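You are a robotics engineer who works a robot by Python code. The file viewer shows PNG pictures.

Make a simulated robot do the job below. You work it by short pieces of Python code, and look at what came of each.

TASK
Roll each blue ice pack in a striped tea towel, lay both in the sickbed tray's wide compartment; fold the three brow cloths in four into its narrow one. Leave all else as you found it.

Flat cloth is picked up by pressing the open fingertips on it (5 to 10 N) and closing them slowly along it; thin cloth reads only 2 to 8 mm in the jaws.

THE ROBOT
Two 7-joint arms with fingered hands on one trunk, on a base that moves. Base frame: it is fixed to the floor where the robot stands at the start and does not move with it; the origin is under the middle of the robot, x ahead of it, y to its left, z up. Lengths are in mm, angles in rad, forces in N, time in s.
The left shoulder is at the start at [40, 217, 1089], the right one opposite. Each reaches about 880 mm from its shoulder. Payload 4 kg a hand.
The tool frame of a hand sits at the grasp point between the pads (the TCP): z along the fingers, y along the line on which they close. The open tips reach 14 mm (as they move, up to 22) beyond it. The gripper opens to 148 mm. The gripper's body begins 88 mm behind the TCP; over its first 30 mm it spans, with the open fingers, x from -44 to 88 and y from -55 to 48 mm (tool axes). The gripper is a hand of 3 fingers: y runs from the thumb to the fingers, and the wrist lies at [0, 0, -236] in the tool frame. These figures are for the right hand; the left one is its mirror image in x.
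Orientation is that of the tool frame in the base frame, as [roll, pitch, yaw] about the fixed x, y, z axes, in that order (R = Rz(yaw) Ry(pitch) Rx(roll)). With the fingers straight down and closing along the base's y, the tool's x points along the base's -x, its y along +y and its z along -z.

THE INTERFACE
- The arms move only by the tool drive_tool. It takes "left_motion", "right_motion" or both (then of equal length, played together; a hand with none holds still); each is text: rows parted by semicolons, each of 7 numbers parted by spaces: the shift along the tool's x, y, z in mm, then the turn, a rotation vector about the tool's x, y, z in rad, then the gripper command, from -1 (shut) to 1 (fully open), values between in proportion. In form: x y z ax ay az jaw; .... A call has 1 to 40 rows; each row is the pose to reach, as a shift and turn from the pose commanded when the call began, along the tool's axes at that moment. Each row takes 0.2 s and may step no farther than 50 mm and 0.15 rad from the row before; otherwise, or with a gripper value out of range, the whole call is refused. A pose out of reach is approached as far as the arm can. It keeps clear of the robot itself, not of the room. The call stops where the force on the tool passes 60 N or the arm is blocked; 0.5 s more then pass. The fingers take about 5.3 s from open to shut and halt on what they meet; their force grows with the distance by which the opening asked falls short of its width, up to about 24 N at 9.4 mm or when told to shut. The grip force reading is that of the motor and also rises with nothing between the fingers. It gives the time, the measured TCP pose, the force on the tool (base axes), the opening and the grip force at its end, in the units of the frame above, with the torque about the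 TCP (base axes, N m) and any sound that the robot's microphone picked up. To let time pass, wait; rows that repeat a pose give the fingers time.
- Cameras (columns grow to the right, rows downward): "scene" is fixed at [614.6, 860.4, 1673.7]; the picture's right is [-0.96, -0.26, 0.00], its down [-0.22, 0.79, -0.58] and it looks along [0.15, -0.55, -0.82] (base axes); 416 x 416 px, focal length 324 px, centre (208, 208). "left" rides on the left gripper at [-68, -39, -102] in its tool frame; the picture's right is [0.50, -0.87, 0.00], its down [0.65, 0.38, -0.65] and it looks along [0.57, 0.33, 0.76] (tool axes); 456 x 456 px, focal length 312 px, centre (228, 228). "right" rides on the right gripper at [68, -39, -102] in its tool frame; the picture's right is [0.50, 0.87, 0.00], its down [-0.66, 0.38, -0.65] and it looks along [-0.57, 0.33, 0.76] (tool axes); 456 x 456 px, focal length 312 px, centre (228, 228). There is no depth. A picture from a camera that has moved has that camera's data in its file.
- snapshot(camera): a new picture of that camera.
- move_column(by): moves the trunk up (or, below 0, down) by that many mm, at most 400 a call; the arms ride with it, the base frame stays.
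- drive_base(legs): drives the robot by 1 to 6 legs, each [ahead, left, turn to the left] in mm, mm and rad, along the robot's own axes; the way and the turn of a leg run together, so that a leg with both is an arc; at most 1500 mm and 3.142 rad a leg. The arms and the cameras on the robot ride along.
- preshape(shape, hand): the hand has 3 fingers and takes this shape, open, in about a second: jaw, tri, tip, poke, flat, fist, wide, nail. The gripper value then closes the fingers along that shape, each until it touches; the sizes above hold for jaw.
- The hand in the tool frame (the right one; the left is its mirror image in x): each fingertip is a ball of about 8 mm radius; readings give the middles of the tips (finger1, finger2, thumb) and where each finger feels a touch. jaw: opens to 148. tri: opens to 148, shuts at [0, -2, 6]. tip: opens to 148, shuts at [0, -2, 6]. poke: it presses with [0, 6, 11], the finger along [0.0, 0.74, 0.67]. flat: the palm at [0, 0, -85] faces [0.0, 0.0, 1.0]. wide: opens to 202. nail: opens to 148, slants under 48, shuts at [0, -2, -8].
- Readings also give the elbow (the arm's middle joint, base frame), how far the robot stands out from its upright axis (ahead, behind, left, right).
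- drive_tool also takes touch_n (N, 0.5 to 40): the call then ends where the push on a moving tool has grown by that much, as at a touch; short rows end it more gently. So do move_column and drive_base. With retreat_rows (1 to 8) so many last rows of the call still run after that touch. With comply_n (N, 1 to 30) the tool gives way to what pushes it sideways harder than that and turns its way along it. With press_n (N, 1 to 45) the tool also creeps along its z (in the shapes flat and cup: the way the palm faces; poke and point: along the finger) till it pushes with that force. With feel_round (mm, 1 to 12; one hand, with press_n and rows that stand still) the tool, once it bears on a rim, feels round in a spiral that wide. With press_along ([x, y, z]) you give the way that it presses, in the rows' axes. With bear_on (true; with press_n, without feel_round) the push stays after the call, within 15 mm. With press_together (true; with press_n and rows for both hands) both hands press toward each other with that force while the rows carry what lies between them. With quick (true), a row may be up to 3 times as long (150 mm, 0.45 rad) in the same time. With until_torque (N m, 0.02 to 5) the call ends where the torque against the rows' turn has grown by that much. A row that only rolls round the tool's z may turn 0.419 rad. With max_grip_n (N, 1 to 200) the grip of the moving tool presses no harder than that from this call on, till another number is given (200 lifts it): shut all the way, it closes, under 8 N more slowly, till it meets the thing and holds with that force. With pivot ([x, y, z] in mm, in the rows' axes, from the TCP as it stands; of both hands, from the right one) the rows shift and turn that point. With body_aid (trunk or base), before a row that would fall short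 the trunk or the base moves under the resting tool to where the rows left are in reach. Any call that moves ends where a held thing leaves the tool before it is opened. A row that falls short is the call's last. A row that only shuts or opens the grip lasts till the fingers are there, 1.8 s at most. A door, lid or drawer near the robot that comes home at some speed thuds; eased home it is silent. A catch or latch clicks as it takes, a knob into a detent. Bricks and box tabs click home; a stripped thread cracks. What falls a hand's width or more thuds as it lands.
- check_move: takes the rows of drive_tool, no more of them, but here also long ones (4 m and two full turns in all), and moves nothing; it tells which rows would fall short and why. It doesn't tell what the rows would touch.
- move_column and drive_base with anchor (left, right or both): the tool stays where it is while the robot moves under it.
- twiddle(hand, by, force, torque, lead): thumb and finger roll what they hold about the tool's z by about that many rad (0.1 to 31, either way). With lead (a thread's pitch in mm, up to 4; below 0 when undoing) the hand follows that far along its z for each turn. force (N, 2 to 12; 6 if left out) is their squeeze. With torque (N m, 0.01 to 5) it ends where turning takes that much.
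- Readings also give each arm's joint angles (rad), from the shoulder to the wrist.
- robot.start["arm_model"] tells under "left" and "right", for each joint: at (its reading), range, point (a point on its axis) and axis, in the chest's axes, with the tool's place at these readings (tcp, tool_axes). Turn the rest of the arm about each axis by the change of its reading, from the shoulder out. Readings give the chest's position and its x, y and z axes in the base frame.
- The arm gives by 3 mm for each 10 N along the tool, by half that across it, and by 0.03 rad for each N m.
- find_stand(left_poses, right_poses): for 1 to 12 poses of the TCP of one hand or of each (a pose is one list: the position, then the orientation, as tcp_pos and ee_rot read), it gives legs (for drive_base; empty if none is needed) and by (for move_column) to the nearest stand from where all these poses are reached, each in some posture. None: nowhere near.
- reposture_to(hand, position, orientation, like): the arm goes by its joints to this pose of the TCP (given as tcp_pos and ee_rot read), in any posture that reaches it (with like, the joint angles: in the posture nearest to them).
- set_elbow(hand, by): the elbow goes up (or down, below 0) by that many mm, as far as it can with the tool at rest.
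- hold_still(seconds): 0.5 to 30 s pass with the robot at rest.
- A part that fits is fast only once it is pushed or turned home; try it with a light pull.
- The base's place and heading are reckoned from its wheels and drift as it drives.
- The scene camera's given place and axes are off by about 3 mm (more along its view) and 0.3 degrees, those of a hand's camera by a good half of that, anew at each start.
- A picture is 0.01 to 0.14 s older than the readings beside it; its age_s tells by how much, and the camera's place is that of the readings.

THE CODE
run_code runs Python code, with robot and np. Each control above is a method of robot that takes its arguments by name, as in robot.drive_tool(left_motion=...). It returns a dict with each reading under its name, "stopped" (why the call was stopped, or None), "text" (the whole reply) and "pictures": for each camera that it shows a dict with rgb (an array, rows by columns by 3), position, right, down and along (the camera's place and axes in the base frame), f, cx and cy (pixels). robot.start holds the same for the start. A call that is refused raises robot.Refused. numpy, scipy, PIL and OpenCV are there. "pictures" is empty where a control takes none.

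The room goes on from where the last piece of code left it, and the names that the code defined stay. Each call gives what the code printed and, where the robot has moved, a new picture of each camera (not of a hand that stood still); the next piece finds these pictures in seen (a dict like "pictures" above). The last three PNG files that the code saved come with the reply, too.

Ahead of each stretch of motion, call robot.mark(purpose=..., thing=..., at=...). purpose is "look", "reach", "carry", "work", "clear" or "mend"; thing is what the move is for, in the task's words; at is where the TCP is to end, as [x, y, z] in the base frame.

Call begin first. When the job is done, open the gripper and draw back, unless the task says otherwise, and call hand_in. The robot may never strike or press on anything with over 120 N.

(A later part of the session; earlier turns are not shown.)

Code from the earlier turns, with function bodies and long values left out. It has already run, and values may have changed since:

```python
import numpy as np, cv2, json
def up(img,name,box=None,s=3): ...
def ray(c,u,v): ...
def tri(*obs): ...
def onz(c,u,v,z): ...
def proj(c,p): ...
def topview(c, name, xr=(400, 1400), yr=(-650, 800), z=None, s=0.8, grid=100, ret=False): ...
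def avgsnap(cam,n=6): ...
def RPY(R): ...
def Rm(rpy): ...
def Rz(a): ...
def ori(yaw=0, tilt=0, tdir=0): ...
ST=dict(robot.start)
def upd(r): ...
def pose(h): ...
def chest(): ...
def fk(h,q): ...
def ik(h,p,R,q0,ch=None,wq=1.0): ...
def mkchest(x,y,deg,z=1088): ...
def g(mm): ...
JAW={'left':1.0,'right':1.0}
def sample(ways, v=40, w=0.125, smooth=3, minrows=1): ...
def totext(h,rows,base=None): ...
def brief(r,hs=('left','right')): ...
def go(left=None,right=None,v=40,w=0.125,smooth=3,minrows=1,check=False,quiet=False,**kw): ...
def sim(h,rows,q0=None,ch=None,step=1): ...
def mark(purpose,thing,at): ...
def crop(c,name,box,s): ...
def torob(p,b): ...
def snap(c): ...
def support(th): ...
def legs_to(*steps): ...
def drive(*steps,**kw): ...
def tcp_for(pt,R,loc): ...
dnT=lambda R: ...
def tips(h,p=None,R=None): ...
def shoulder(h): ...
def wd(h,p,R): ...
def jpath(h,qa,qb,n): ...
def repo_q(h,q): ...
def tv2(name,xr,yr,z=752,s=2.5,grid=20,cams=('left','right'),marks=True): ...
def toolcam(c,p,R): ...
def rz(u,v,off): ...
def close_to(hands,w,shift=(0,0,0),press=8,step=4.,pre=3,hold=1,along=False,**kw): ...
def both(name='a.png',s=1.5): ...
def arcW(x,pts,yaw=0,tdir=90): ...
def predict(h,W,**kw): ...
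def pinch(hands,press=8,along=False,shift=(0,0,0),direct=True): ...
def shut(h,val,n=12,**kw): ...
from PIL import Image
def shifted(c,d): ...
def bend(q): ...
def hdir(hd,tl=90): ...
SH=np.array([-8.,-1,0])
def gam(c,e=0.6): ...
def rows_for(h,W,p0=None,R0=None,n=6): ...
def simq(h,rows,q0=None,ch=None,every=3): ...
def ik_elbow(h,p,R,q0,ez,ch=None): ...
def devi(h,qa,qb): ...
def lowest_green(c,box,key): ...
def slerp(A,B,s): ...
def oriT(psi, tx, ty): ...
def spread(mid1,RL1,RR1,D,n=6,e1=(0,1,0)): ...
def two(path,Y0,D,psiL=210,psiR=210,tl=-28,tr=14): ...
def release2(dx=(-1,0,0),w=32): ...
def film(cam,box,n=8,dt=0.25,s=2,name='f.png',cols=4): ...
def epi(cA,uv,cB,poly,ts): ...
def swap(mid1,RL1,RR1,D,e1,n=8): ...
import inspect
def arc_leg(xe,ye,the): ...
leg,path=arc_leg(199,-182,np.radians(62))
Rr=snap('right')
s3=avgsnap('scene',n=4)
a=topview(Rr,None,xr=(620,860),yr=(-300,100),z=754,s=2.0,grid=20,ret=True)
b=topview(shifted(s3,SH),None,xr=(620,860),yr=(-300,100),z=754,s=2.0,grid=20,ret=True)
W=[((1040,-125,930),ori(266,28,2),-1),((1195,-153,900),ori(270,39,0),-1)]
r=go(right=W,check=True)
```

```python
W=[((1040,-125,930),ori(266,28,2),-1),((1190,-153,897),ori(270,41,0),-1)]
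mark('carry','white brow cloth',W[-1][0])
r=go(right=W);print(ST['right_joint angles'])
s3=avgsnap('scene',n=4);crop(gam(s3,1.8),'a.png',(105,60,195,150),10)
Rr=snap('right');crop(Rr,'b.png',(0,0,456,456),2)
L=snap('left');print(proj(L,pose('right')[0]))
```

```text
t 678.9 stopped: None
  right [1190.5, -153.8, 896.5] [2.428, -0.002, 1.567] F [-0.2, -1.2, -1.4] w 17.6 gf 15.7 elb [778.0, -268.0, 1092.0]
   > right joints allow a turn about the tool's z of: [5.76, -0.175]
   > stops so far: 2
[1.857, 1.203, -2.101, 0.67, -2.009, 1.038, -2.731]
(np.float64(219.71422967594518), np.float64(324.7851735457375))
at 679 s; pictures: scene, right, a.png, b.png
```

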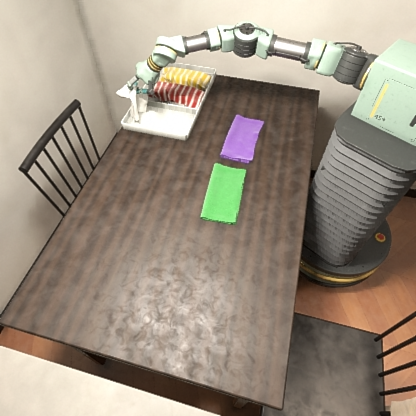

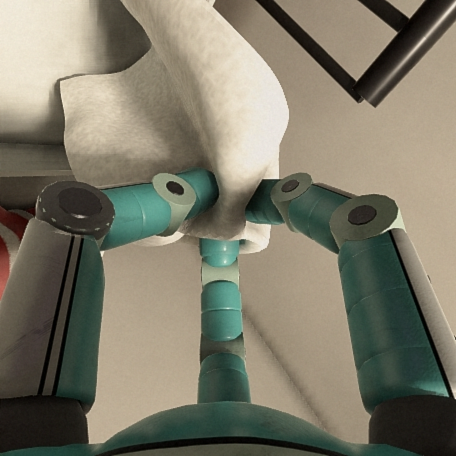

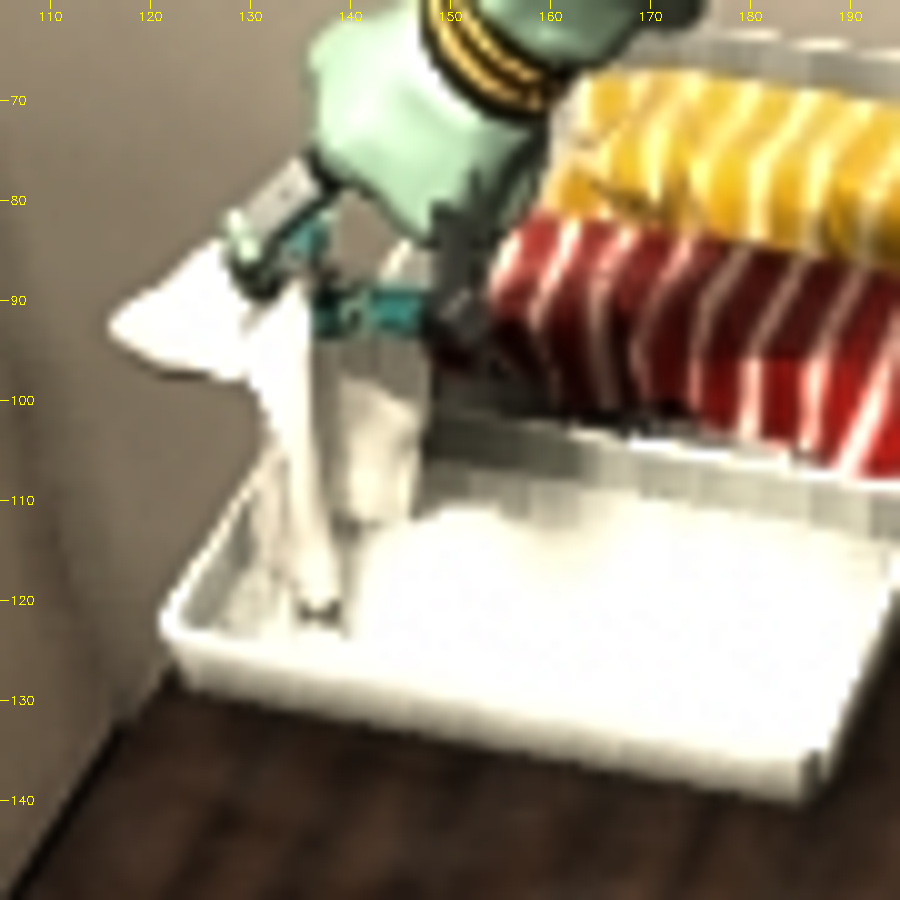

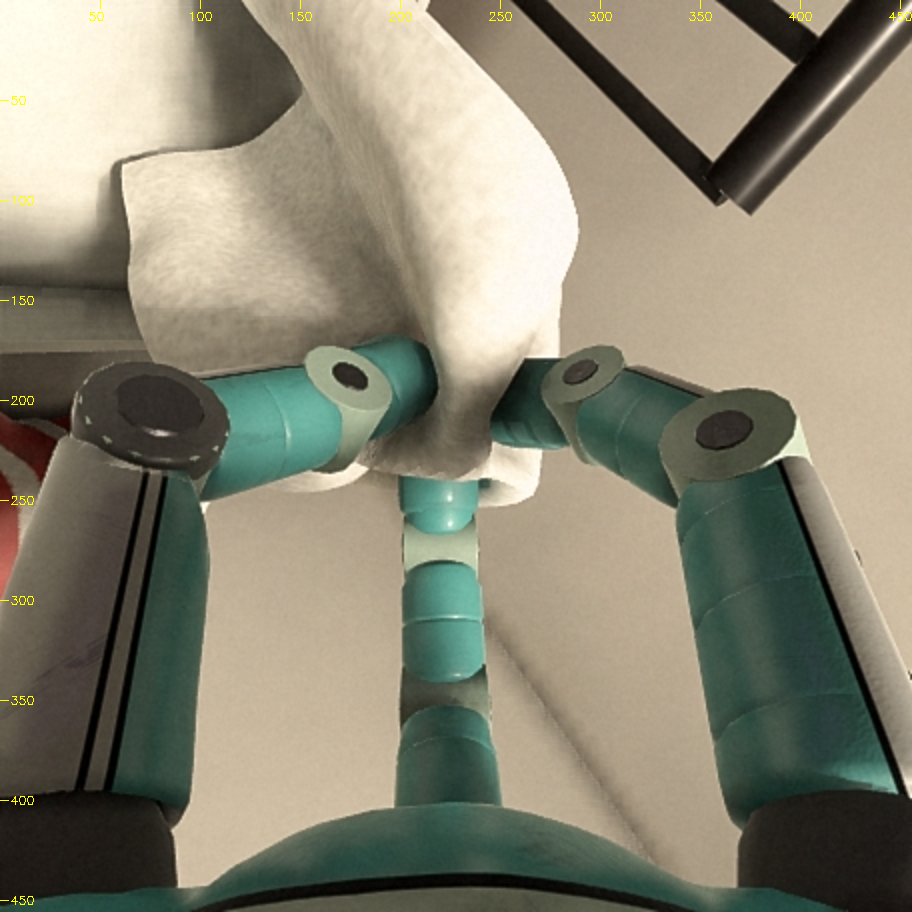

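```python
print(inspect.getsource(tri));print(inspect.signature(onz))
S3=shifted(s3,SH)
try:
    print(tri([(Rr,(61,81)),(S3,(146,111))]))
except Exception as e: print(e)
for uv in [(137,120.5),(134.5,120),(139,120),(116,92.5),(128,97.5),(127,84)]:
    print(uv,[np.round(onz(S3,uv,z)).tolist() for z in (770,785,800,850,880,910)])
print(tips('right'))
```

```text
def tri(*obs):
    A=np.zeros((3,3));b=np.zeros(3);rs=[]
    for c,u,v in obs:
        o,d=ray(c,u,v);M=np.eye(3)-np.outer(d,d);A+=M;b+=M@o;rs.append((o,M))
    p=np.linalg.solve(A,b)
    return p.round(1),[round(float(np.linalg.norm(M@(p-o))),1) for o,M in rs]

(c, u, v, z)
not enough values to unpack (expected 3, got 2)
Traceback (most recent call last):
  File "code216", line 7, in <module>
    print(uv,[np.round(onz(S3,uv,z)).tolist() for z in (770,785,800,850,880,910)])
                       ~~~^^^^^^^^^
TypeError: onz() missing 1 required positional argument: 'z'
at 679 s; pictures: none, as the robot has not moved
```

```python
print(tri((Rr,61,81),(S3,146,111)))
print(tri((Rr,120,73),(S3,140,112)))
for uv in [(137,120.5),(134.5,120),(139,120),(116,92.5),(128,97.5),(127,84)]:
    print(uv,[np.round(onz(S3,*uv,z)).tolist() for z in (770,785,800,850,880,910)])
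print(tips('right'))
L=snap('left');crop(L,'a.png',(170,260,270,360),8)
```

```text
(array([1172.7, -180.1,  767.4]), [2.1, 2.1])
(array([1196. , -162.8,  774.2]), [6.2, 6.2])
(137, 120.5) [[1182.0, -109.0, 770.0], [1173.0, -93.0, 785.0], [1163.0, -77.0, 800.0], [1131.0, -23.0, 850.0], [1112.0, 9.0, 880.0], [1093.0, 41.0, 910.0]]
(134.5, 120) [[1194.0, -109.0, 770.0], [1184.0, -93.0, 785.0], [1174.0, -77.0, 800.0], [1142.0, -23.0, 850.0], [1122.0, 9.0, 880.0], [1103.0, 41.0, 910.0]]
(139, 120) [[1175.0, -114.0, 770.0], [1166.0, -98.0, 785.0], [1157.0, -82.0, 800.0], [1125.0, -28.0, 850.0], [1106.0, 4.0, 880.0], [1087.0, 37.0, 910.0]]
(116, 92.5) [[1349.0, -263.0, 770.0], [1337.0, -244.0, 785.0], [1324.0, -226.0, 800.0], [1283.0, -164.0, 850.0], [1259.0, -126.0, 880.0], [1234.0, -89.0, 910.0]]
(128, 97.5) [[1282.0, -243.0, 770.0], [1270.0, -225.0, 785.0], [1259.0, -207.0, 800.0], [1222.0, -146.0, 850.0], [1199.0, -109.0, 880.0], [1177.0, -73.0, 910.0]]
(127, 84) [[1327.0, -336.0, 770.0], [1315.0, -316.0, 785.0], [1303.0, -296.0, 800.0], [1263.0, -230.0, 850.0], [1239.0, -191.0, 880.0], [1215.0, -151.0, 910.0]]
[[1198.8 -147.4  900.4]
 [1195.7 -166.7  895.1]
 [1182.7 -154.2  886.1]]
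at 679 s; pictures: a.png
```

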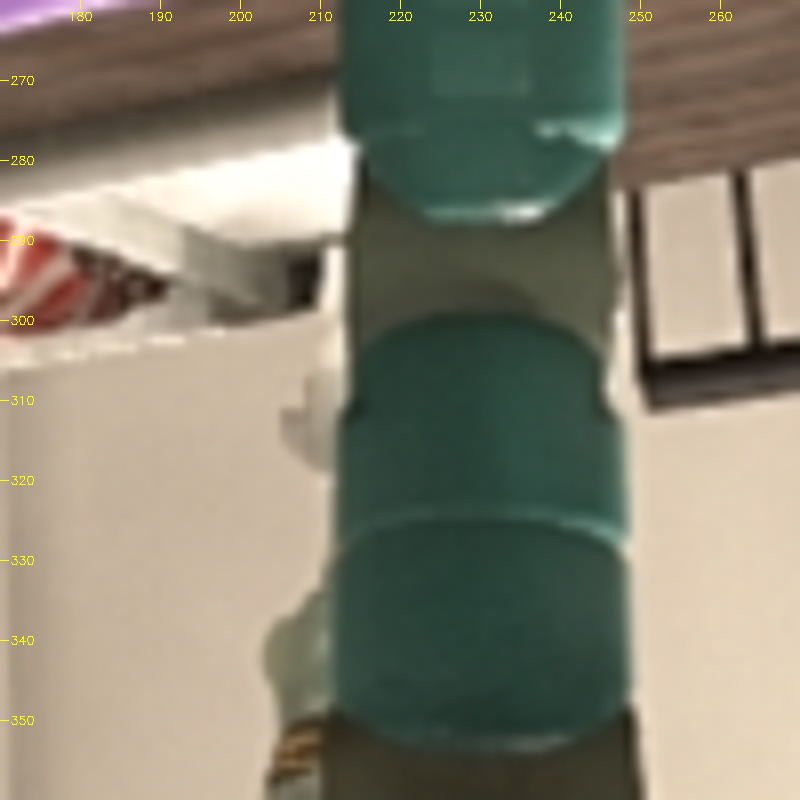

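```python
W=[((1208,-167,888),ori(270,48,0),-1),((1204,-167,876),ori(270,48,0),-1),((1178,-167,862),ori(270,44,0),-1),((1143,-165,833),ori(270,36,0),-1),((1118,-162,802),ori(270,28,0),-1)]
q=simq('right',rows_for('right',W),every=1)
r=go(right=W,v=12,w=0.06,smooth=2,check=True)
```

```text
[1199.0, -160.0, 892.0] err 0.0 [1.83, 1.22, -2.1, 0.7, -2.06, 0.96, -2.63] elbow [781.0, -275.0, 1085.0]
[1208.0, -167.0, 888.0] err 0.0 [1.8, 1.24, -2.11, 0.73, -2.11, 0.87, -2.54] elbow [781.0, -282.0, 1079.0]
[1206.0, -167.0, 882.0] err 0.0 [1.8, 1.25, -2.11, 0.75, -2.12, 0.86, -2.51] elbow [780.0, -285.0, 1077.0]
[1204.0, -167.0, 876.0] err 0.0 [1.79, 1.26, -2.11, 0.77, -2.13, 0.86, -2.48] elbow [780.0, -288.0, 1076.0]
[1191.0, -167.0, 869.0] err 0.0 [1.82, 1.29, -2.13, 0.85, -2.17, 0.91, -2.47] elbow [779.0, -299.0, 1077.0]
[1178.0, -167.0, 862.0] err 0.0 [1.84, 1.31, -2.13, 0.91, -2.19, 0.96, -2.46] elbow [778.0, -308.0, 1078.0]
[1160.0, -166.0, 848.0] err 0.0 [1.85, 1.33, -2.14, 0.95, -2.17, 1.02, -2.49] elbow [777.0, -313.0, 1077.0]
[1143.0, -165.0, 833.0] err 0.0 [1.85, 1.34, -2.15, 0.99, -2.13, 1.07, -2.52] elbow [776.0, -317.0, 1076.0]
[1130.0, -164.0, 818.0] err 0.0 [1.83, 1.33, -2.15, 0.97, -2.06, 1.1, -2.56] elbow [777.0, -314.0, 1074.0]
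[1118.0, -162.0, 802.0] err 0.0 [1.8, 1.31, -2.14, 0.95, -1.99, 1.12, -2.61] elbow [778.0, -309.0, 1072.0]
14 rows: every row is in reach
right fingertips at the last pose, as now bent (base frame): [[1127.0, -156.0, 804.0], [1122.0, -175.0, 801.0], [1108.0, -162.0, 794.0]]
at 679 s; pictures: scene
```

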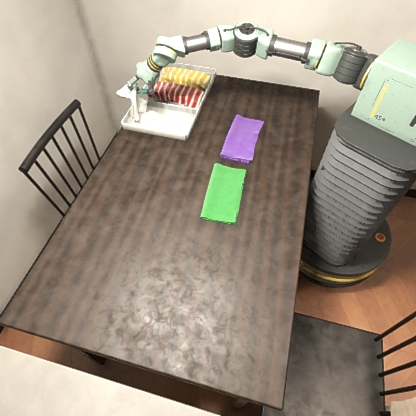

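```python
mark('carry','white brow cloth',W[-1][0])
r=go(right=W,v=12,w=0.06,smooth=2);print(ST['right_joint angles'])
s3=avgsnap('scene',n=4);crop(gam(s3,2.2),'a.png',(110,65,200,150),10)
Rr=snap('right');crop(Rr,'b.png',(0,0,456,456),2)
```

```text
t 682.8 stopped: None
  right [1117.8, -162.1, 802.1] [2.651, 0.003, 1.574] F [0.5, -0.8, -1.2] w 17.4 gf 16.5 elb [774.0, -311.0, 1072.0]
   > right joints allow a turn about the tool's z of: [5.585, -0.349]
   > stops so far: 2
[1.796, 1.326, -2.126, 0.96, -2.002, 1.129, -2.623]
at 683 s; pictures: scene, right, a.png, b.png
```

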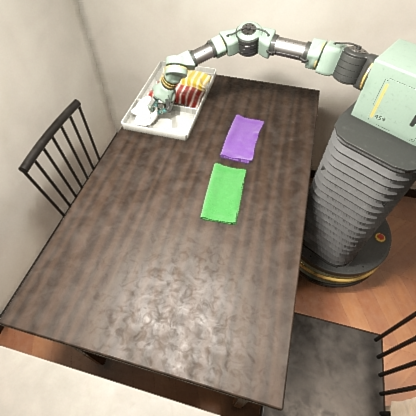

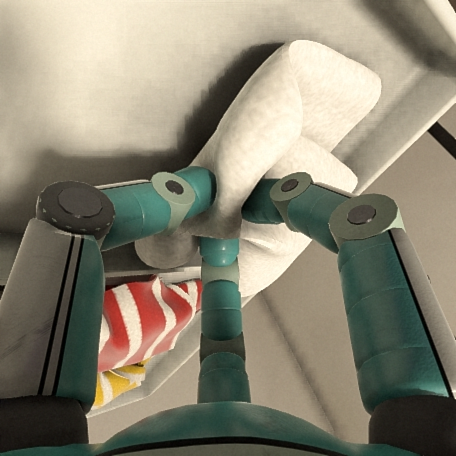

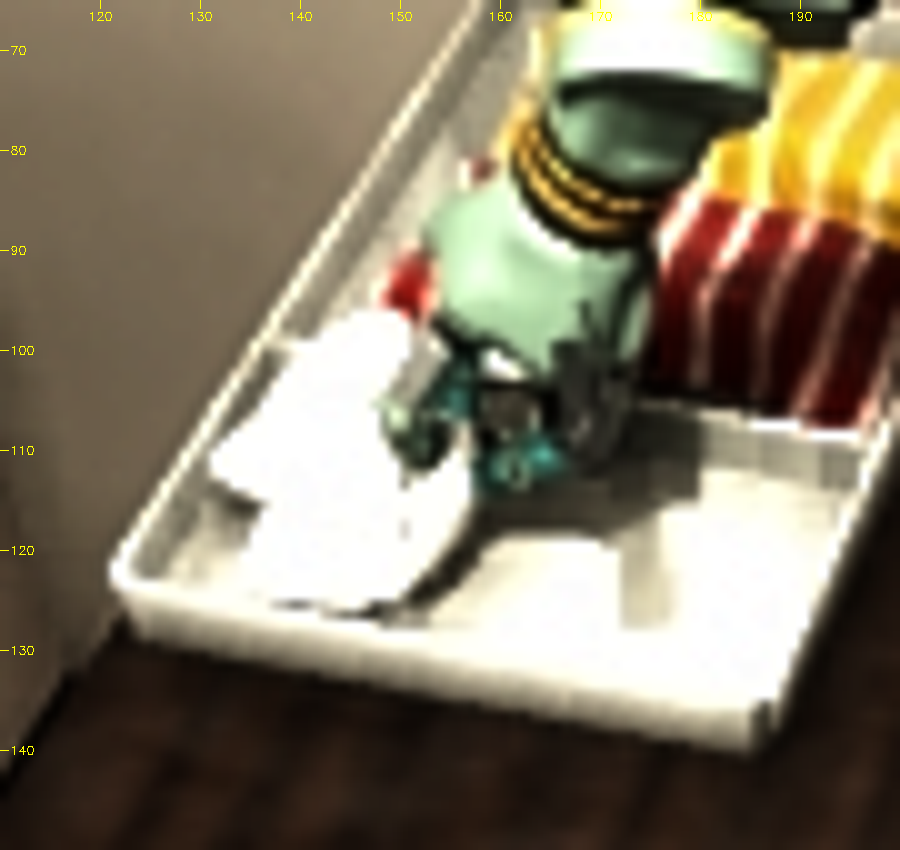

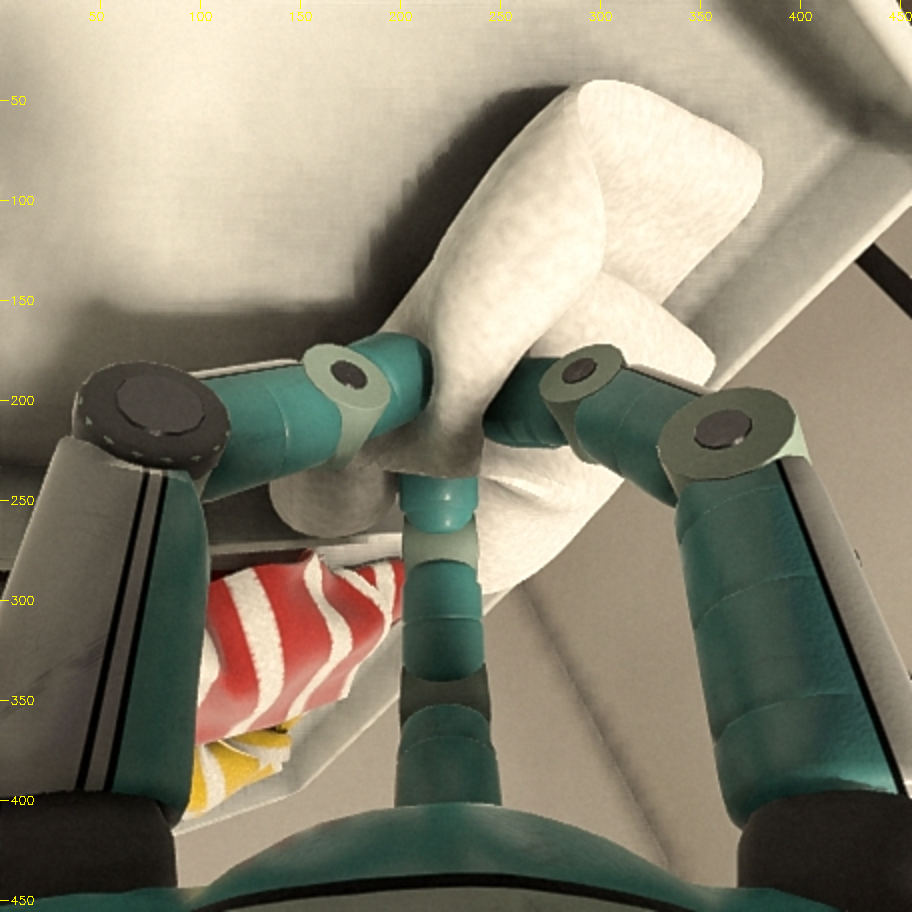

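```python
S3=shifted(s3,SH)
a=topview(Rr,None,xr=(1020,1280),yr=(-280,-30),z=758,s=2.8,grid=20,ret=True)
b=topview(gam(S3,2.5),None,xr=(1020,1280),yr=(-280,-30),z=758,s=2.8,grid=20,ret=True)
Image.fromarray(np.concatenate([a,b],1)).save('a.png')
print(tri((Rr,356,178),(S3,131.3,111.5)))
print(tri((Rr,378,80),(S3,135,123)))
print(tri((Rr,300,42),(S3,146,125.3)))
print(tri((Rr,255,296),(S3,146,96.5)))
```

```text
(array([1221.2, -144.7,  781.4]), [0.3, 0.3])
(array([1187.5,  -96.6,  767.5]), [1.6, 1.6])
(array([1141.4, -103.3,  757.8]), [0.4, 0.4])
(array([1181. , -227.8,  808.3]), [2.8, 2.8])
at 683 s; pictures: a.png
```

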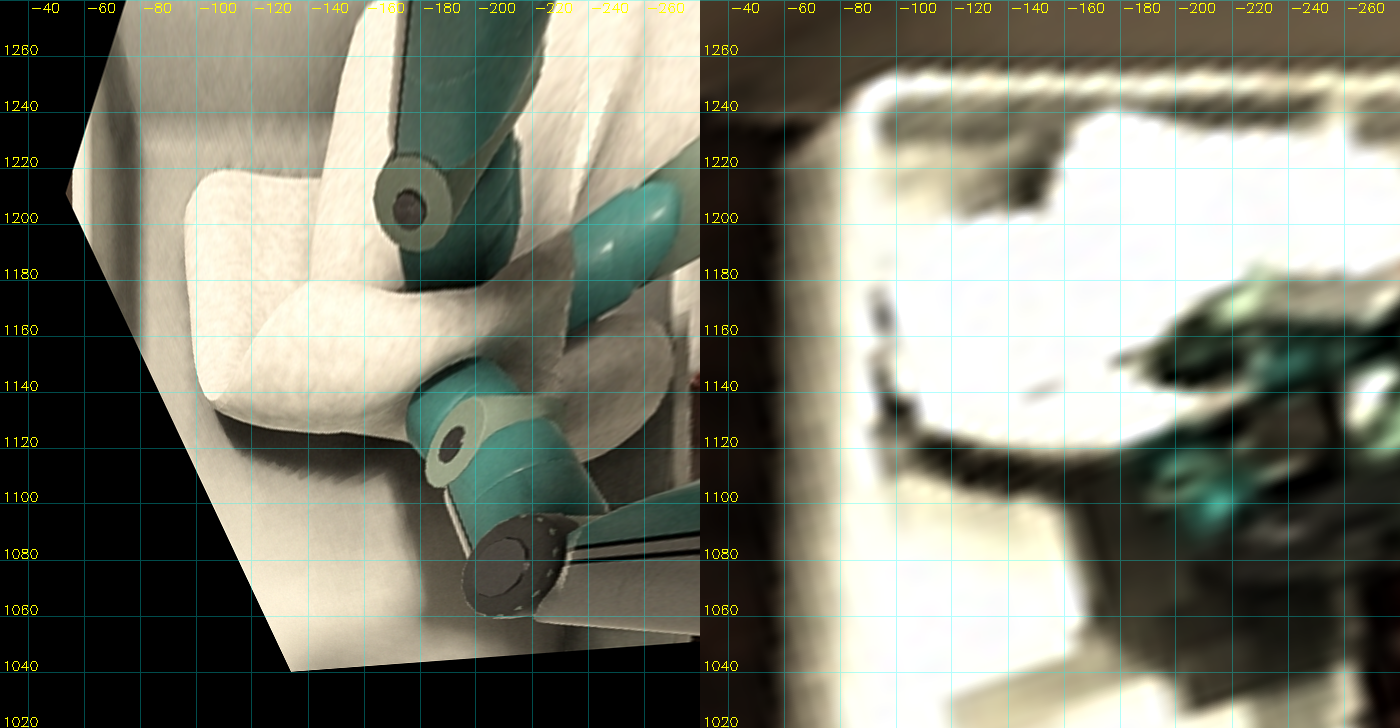

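```python
W=[((1100,-158,786),ori(272,22,0),-1),((1082,-155,776),ori(274,17,0),-1)]
q=simq('right',rows_for('right',W),every=1)
mark('carry','white brow cloth',W[-1][0])
r=go(right=W,v=9,w=0.05,smooth=2);print(ST['right_joint angles'],tips('right'))
s3=avgsnap('scene',n=4);crop(gam(s3,2.2),'a.png',(110,65,200,150),10)
Rr=snap('right');crop(Rr,'b.png',(0,0,456,456),2)
```

```text
[1109.0, -160.0, 794.0] err 0.0 [1.77, 1.3, -2.13, 0.93, -1.95, 1.16, -2.68] elbow [778.0, -305.0, 1070.0]
[1100.0, -158.0, 786.0] err 0.0 [1.75, 1.29, -2.12, 0.9, -1.89, 1.19, -2.74] elbow [779.0, -299.0, 1068.0]
[1091.0, -156.0, 781.0] err 0.0 [1.74, 1.28, -2.12, 0.89, -1.86, 1.23, -2.79] elbow [779.0, -297.0, 1068.0]
[1082.0, -155.0, 776.0] err 0.0 [1.74, 1.27, -2.12, 0.88, -1.83, 1.26, -2.84] elbow [780.0, -294.0, 1067.0]
t 684.7 stopped: None
  right [1082.5, -154.5, 780.5] [2.838, 0.023, 1.639] F [2.7, -0.6, 8.1] w 17.4 gf 15.8 elb [777.0, -296.0, 1070.0]
   > right joints allow a turn about the tool's z of: [5.76, -0.175]
   > stops so far: 2
[1.747, 1.286, -2.117, 0.892, -1.845, 1.264, -2.845] [[1092.1 -148.2  780.1]
 [1087.7 -167.2  777.4]
 [1071.7 -156.   772.6]]
at 685 s; pictures: scene, right, a.png, b.png
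```

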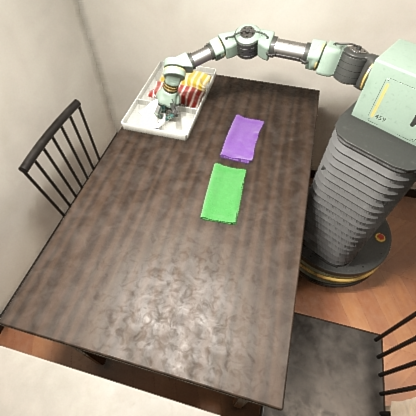

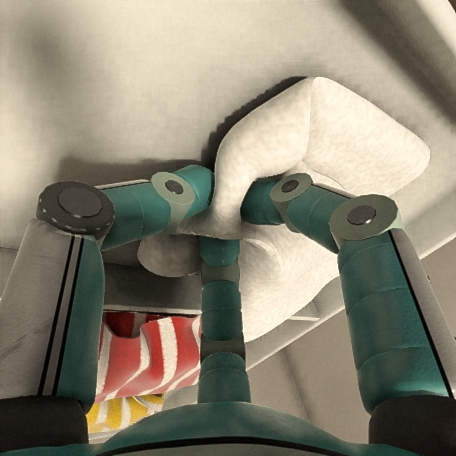

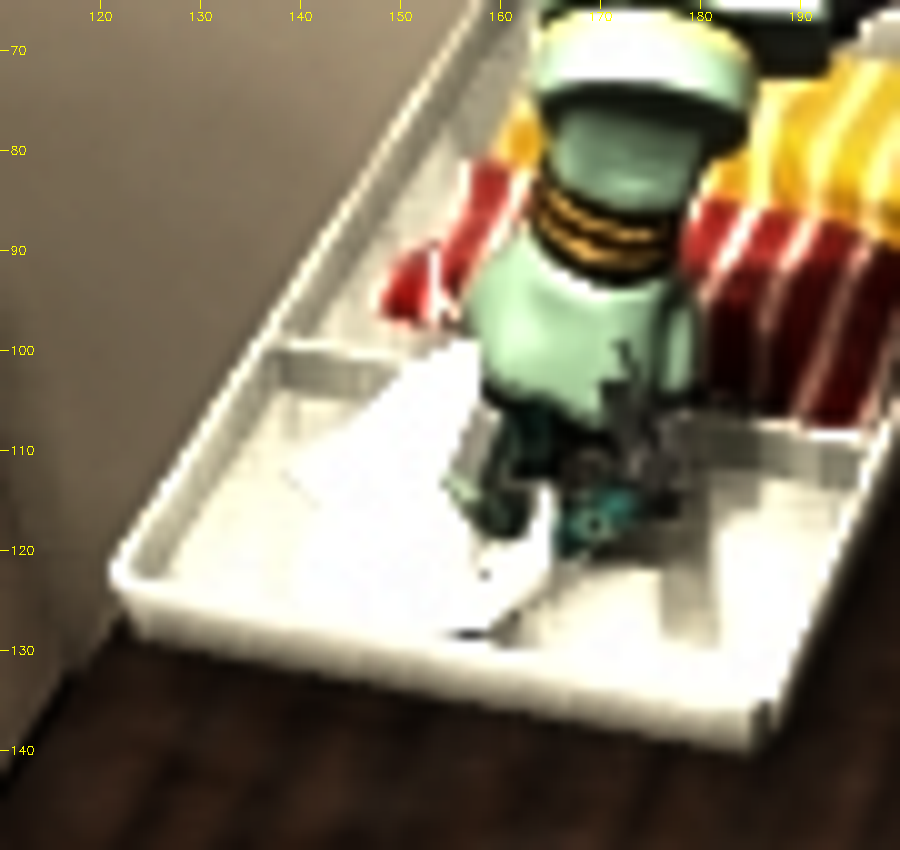

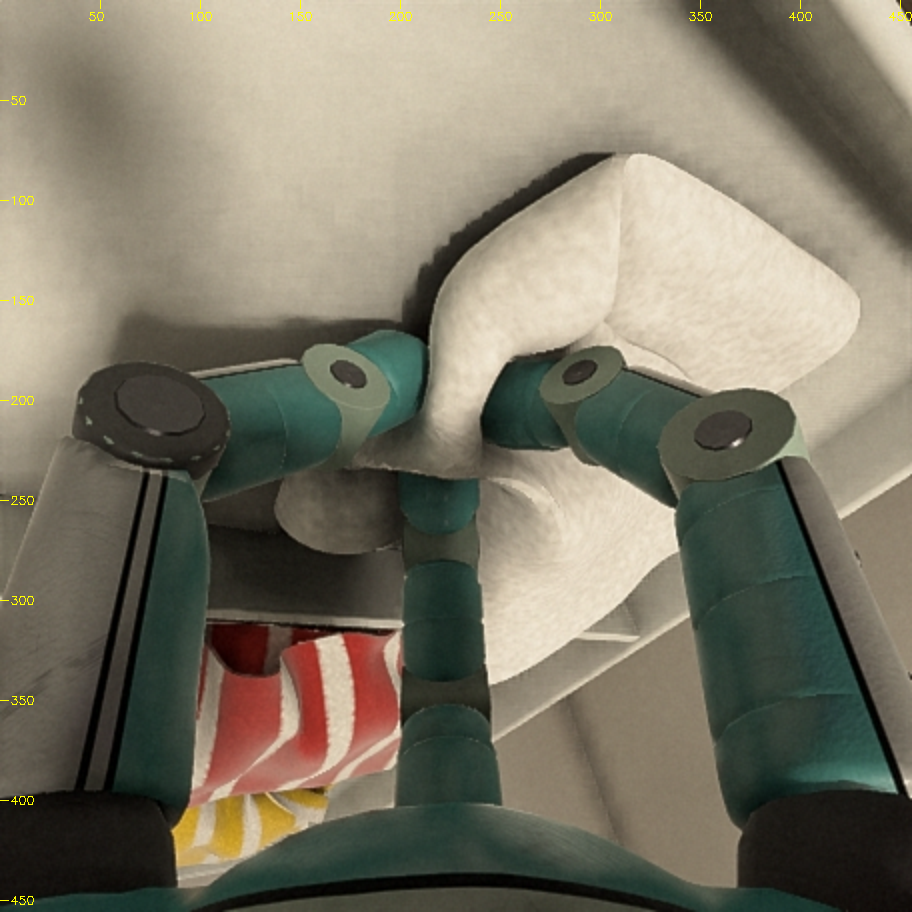

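```python
p,R=pose('right')
mark('work','white brow cloth',p+np.array([-7,9,2]))
rows=[(p+np.array([-7,9,2])*k/8,R,g(16+(56-16)*k/8)) for k in range(1,9)]+[(p+np.array([-7,9,2]),R,g(56))]
r=upd(robot.drive_tool(right_motion=totext('right',rows)));JAW['right']=g(56);brief(r,['right']);print(tips('right'))
s3=avgsnap('scene',n=4);crop(gam(s3,2.2),'a.png',(110,65,200,150),10)
Rr=snap('right');crop(Rr,'b.png',(0,0,456,456),2)
```

```text
t 687.0 stopped: None
  right [1075.2, -145.8, 781.4] [2.848, 0.021, 1.641] F [1.8, -1.4, 5.7] w 59.4 gf 0.1 elb [777.0, -295.0, 1071.0]
   > right_touch: [-, -, [4.1, -40.5, 13.9]]
   > right joints allow a turn about the tool's z of: [5.76, -0.175]
   > stops so far: 2
[[1093.2 -111.2  780.6]
 [1097.9 -177.4  781.8]
 [1042.  -148.9  765.2]]
at 687 s; pictures: scene, right, a.png, b.png
```

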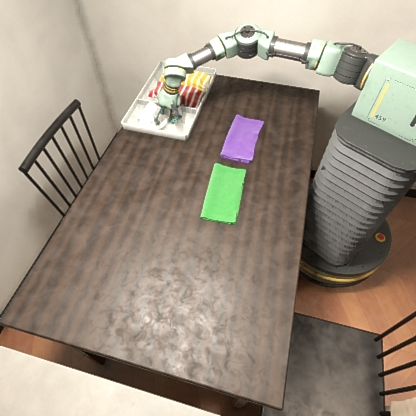

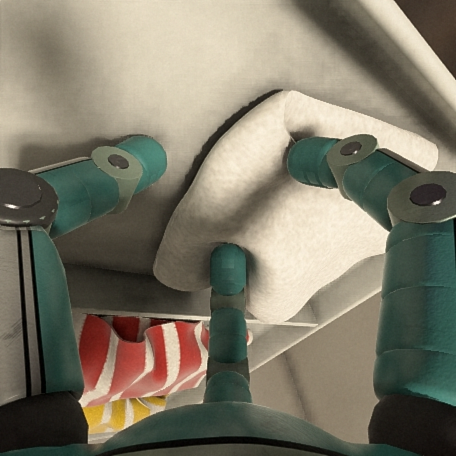

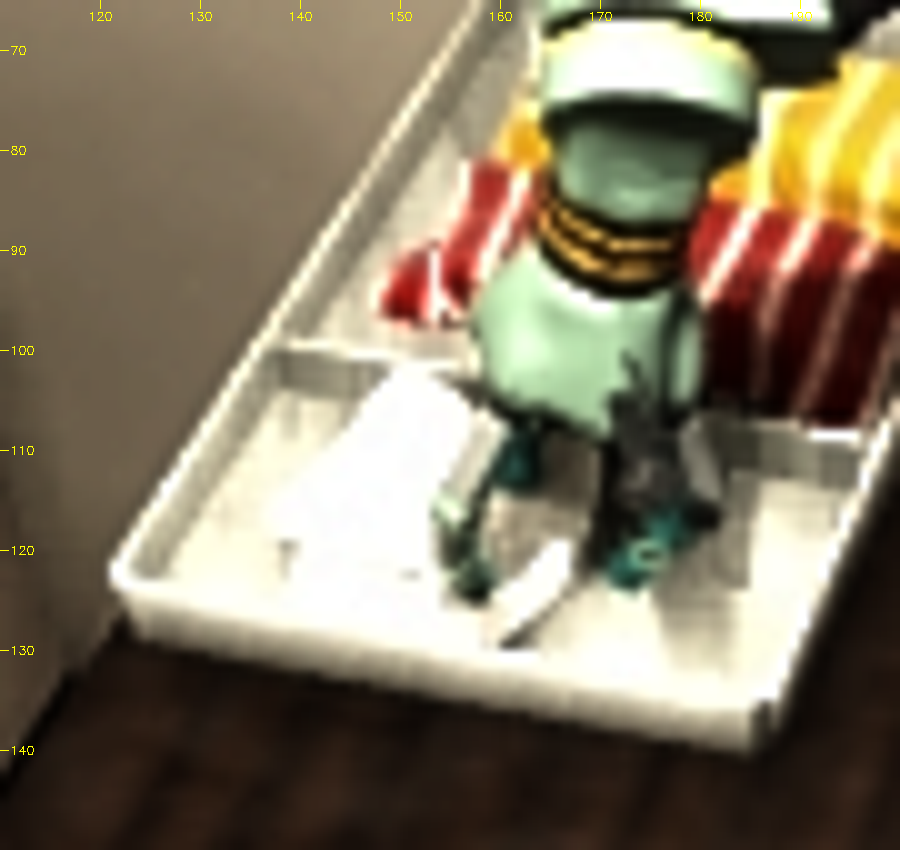

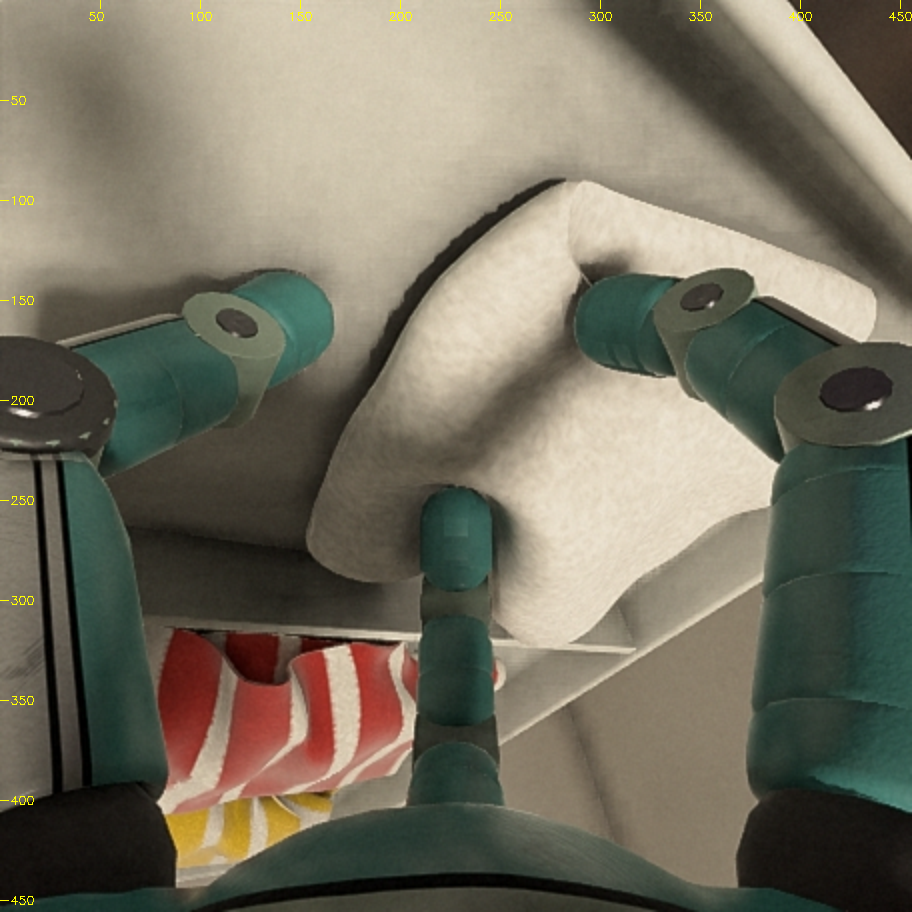

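```python
W=[((1075,-146,810),ori(274,17,0),g(60)),((1085,-146,880),ori(262,20,0),g(64))]
q=simq('right',rows_for('right',W),every=1)
mark('clear','white brow cloth',W[-1][0])
r=go(right=W,v=20,smooth=2)
s3=avgsnap('scene',n=4);S3=shifted(s3,SH)
Rr=snap('right');crop(Rr,'b.png',(0,0,456,456),2)
a=topview(Rr,None,xr=(1000,1260),yr=(-280,-30),z=765,s=2.8,grid=20,ret=True)
b=topview(gam(S3,2.5),None,xr=(1000,1260),yr=(-280,-30),z=765,s=2.8,grid=20,ret=True)
Image.fromarray(np.concatenate([a,b],1)).save('a.png')
```

```text
[1075.0, -146.0, 796.0] err 0.0 [1.8, 1.28, -2.13, 0.93, -1.9, 1.33, -2.82] elbow [778.0, -297.0, 1076.0]
[1075.0, -146.0, 810.0] err 0.0 [1.85, 1.29, -2.13, 0.94, -1.93, 1.37, -2.84] elbow [778.0, -300.0, 1081.0]
[1080.0, -146.0, 845.0] err 0.0 [1.95, 1.29, -2.14, 0.96, -2.01, 1.45, -2.76] elbow [776.0, -304.0, 1092.0]
[1085.0, -146.0, 880.0] err 0.0 [2.03, 1.29, -2.14, 0.95, -2.08, 1.53, -2.7] elbow [775.0, -305.0, 1104.0]
t 689.7 stopped: None
  right [1084.3, -145.7, 877.1] [2.793, -0.049, 1.435] F [-0.9, -0.8, -1.3] w 64.2 gf 0.0 elb [772.0, -309.0, 1105.0]
   > right joints allow a turn about the tool's z of: [5.76, -0.349]
   > stops so far: 2
at 690 s; pictures: scene, right, b.png, a.png
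```

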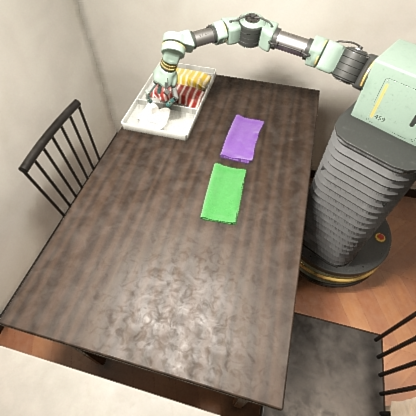

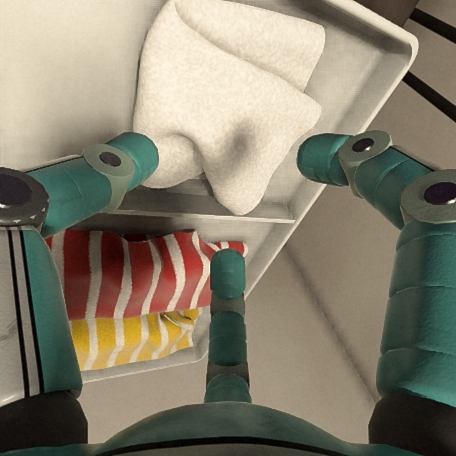

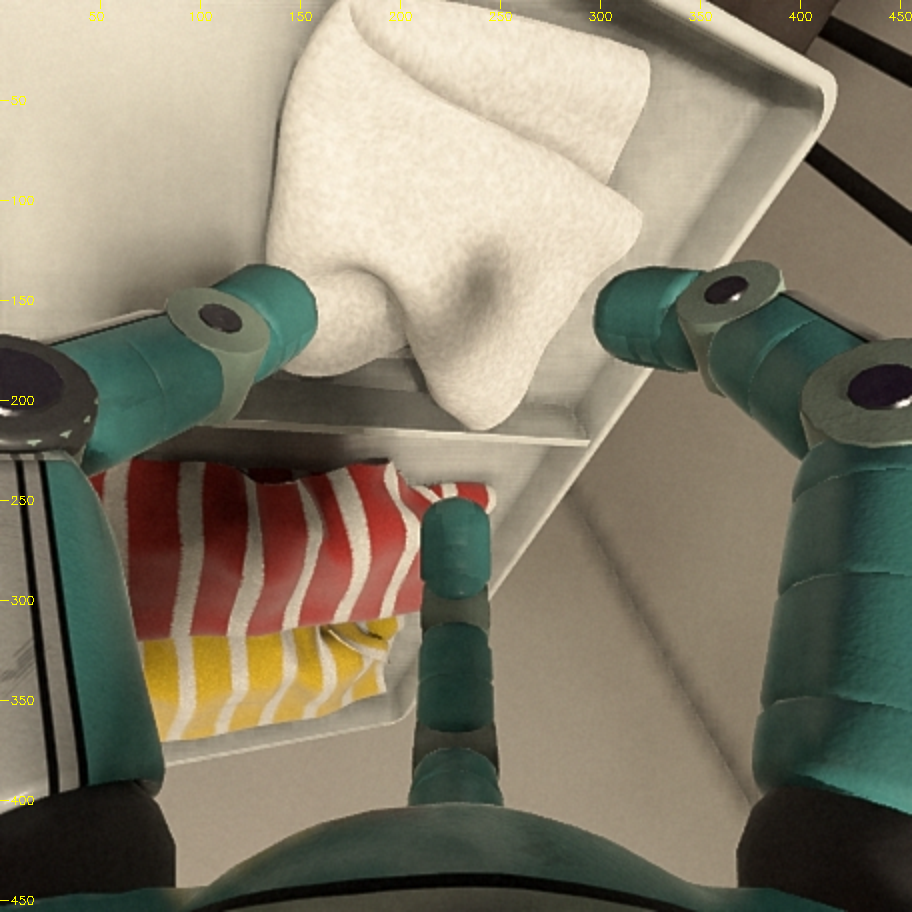

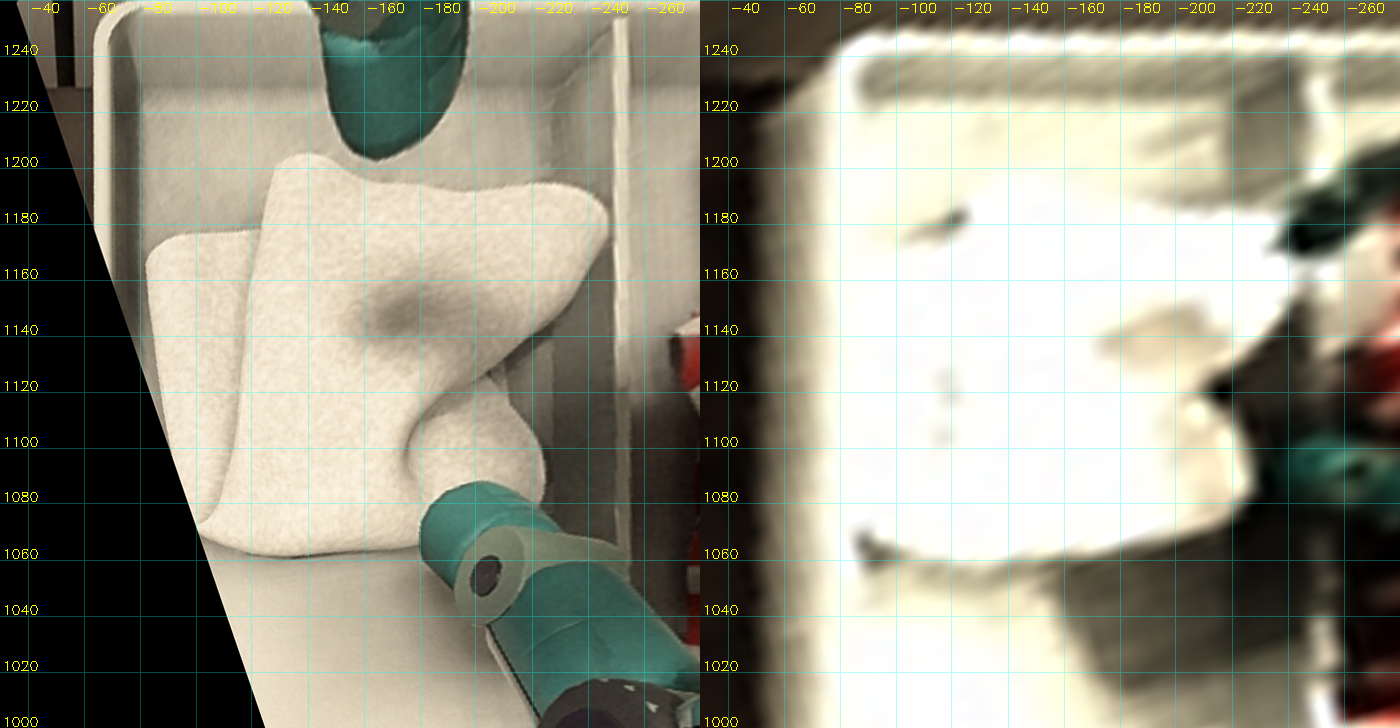

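```python
def tipsw(p,R,w):
    r_=w/2+8
    return np.array([p+R@np.array([r_*np.cos(a),r_*np.sin(a),6]) for a in np.radians([30,150,270])]).round(1)
W=[((1150,-160,850),ori(228,37,0),g(40)),((1188,-166,808),ori(210,46,0),g(30))]
q=simq('right',rows_for('right',W+[((1188,-166,788),ori(210,46,0)),((1200,-132,788),ori(210,46,0))]),every=1)
print(tipsw(np.array([1188,-166,790.]),ori(210,46,0),30))
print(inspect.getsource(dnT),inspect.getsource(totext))
print(tri((Rr,243,213),(S3,149.5,102)) )
```

```text
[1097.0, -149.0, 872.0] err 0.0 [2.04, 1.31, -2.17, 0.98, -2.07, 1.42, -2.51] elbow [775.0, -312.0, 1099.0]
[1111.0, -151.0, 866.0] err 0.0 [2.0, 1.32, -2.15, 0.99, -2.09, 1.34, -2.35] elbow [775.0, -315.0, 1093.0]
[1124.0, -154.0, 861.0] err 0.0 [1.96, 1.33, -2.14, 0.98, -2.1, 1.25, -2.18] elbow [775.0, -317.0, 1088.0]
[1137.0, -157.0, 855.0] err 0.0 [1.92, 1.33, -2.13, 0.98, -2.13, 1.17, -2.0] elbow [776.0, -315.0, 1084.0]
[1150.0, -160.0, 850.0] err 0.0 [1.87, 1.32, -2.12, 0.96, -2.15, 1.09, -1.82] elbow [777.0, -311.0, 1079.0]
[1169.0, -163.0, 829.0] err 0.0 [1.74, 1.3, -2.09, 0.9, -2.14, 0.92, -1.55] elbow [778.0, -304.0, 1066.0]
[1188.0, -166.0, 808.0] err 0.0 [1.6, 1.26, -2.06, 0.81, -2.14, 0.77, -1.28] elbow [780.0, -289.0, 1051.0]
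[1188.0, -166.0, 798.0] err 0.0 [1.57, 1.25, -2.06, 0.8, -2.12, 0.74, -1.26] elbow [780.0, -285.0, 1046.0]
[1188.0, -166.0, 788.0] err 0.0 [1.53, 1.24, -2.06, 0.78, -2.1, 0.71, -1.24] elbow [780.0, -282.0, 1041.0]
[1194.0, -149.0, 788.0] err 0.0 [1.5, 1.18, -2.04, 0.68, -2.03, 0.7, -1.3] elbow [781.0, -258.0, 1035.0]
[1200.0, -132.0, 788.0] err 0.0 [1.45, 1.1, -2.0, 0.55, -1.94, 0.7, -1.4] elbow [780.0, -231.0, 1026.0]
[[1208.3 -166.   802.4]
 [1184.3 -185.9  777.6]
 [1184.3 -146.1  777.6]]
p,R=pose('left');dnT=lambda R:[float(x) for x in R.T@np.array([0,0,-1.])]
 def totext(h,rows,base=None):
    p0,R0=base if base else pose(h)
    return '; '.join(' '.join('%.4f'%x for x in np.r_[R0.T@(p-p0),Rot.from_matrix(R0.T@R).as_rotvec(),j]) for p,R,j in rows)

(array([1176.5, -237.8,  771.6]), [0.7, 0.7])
at 690 s; pictures: none, as the robot has not moved
```

```python
print(pose('right')[0],JAW)
W=[((1150,-160,850),ori(228,37,0),g(40)),((1184,-165,812),ori(210,46,0),g(30))]
mark('mend','white brow cloth',W[-1][0])
r=go(right=W,v=25,w=0.12,smooth=2);print(tips('right'),ST['right_joint angles'])
s3=avgsnap('scene',n=4);S3=shifted(s3,SH)
Rr=snap('right');crop(Rr,'b.png',(0,0,456,456),2)
tv2('a.png',(1040,1260),(-280,-50),z=770,s=3,grid=20,cams=(Rr,))
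```

```text
[1084.3 -145.7  877.1] {'left': -0.32432432432432434, 'right': -0.1351351351351351}
t 692.2 stopped: None
  right [1184.2, -164.6, 811.5] [2.67, -0.67, 0.695] F [-0.2, -0.6, -0.7] w 29.3 gf 0.1 elb [777.0, -296.0, 1055.0]
   > right joints allow a turn about the tool's z of: [4.363, -1.745]
   > stops so far: 2
[[1204.8 -164.   823.6]
 [1180.5 -184.3  798.3]
 [1179.4 -144.   799.3]] [1.623, 1.29, -2.049, 0.855, -2.168, 0.789, -1.279]
at 692 s; pictures: scene, right, b.png, a.png
```

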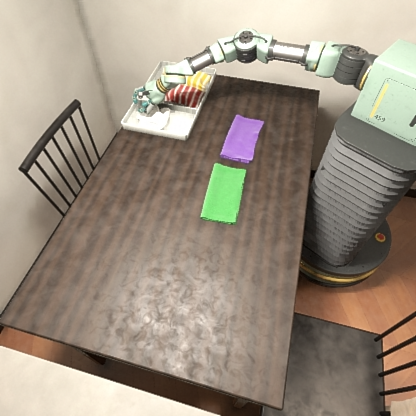

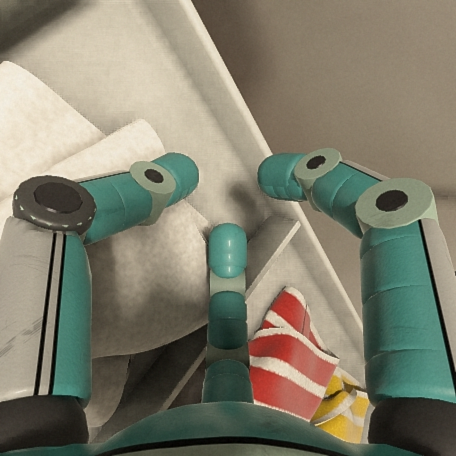

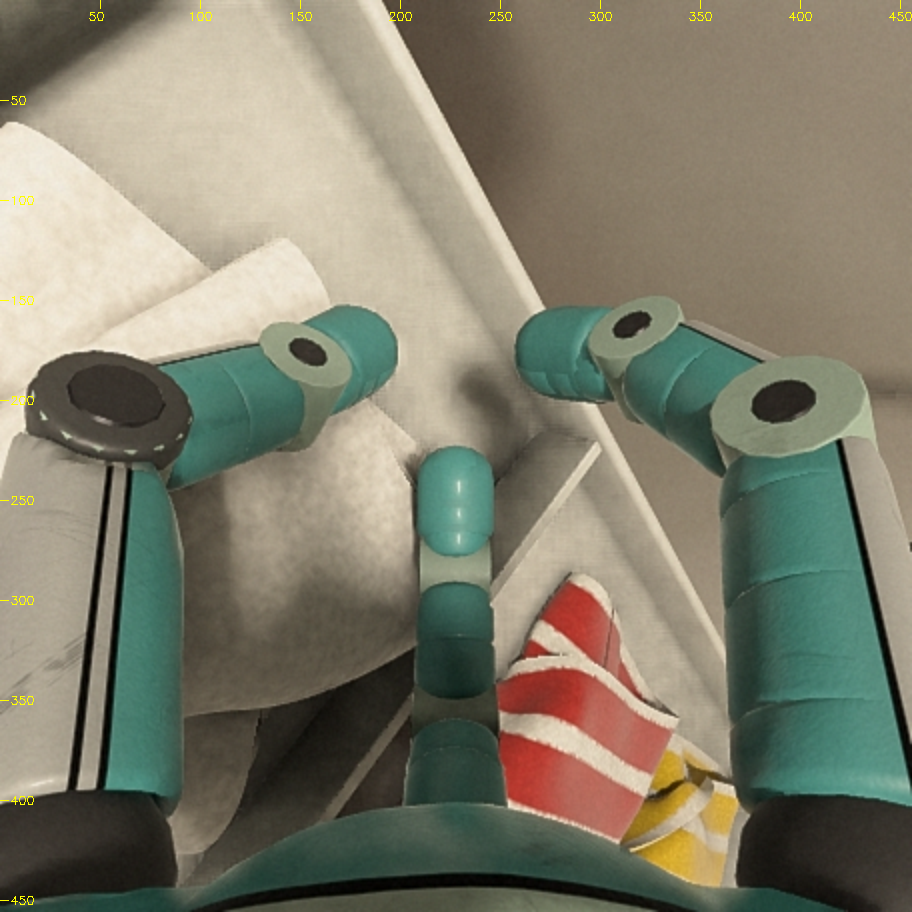

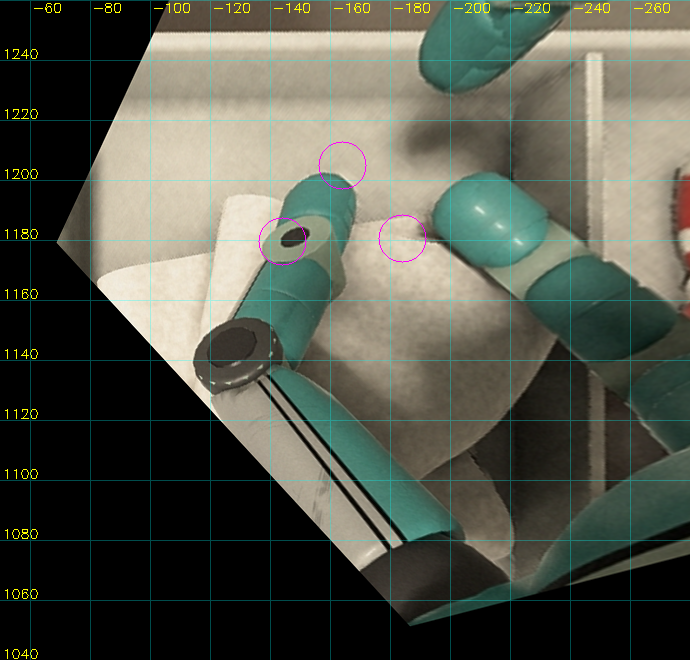

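```python
R=ori(210,46,0)
mark('mend','white brow cloth',(1173,-168,788))
r=go(right=[((1173,-168,794),R,g(30))],v=10,smooth=1)
p,R_=pose('right')
r=upd(robot.drive_tool(right_motion=totext('right',[(p,R_,g(30))]*5),press_n=3,press_along=dnT(R_)));brief(r,['right']);print(tips('right'))
Rr0=snap('right');crop(Rr0,'b.png',(0,0,456,456),2)
```

```text
t 693.4 stopped: None
  right [1172.9, -168.3, 794.6] [2.656, -0.675, 0.695] F [0.6, -0.6, 0.0] w 29.0 gf 0.0 elb [775.0, -307.0, 1051.0]
   > right joints allow a turn about the tool's z of: [4.363, -1.92]
   > stops so far: 2
t 694.8 stopped: None
  right [1172.4, -168.0, 790.8] [2.656, -0.674, 0.695] F [-0.3, -1.3, 1.9] w 29.5 gf 0.1 elb [775.0, -306.0, 1050.0]
   > right joints allow a turn about the tool's z of: [4.363, -1.92]
   > stops so far: 2
[[1192.9 -167.5  803.1]
 [1169.6 -187.8  779.5]
 [1167.9 -147.5  778.5]]
at 695 s; pictures: scene, right, b.png
```

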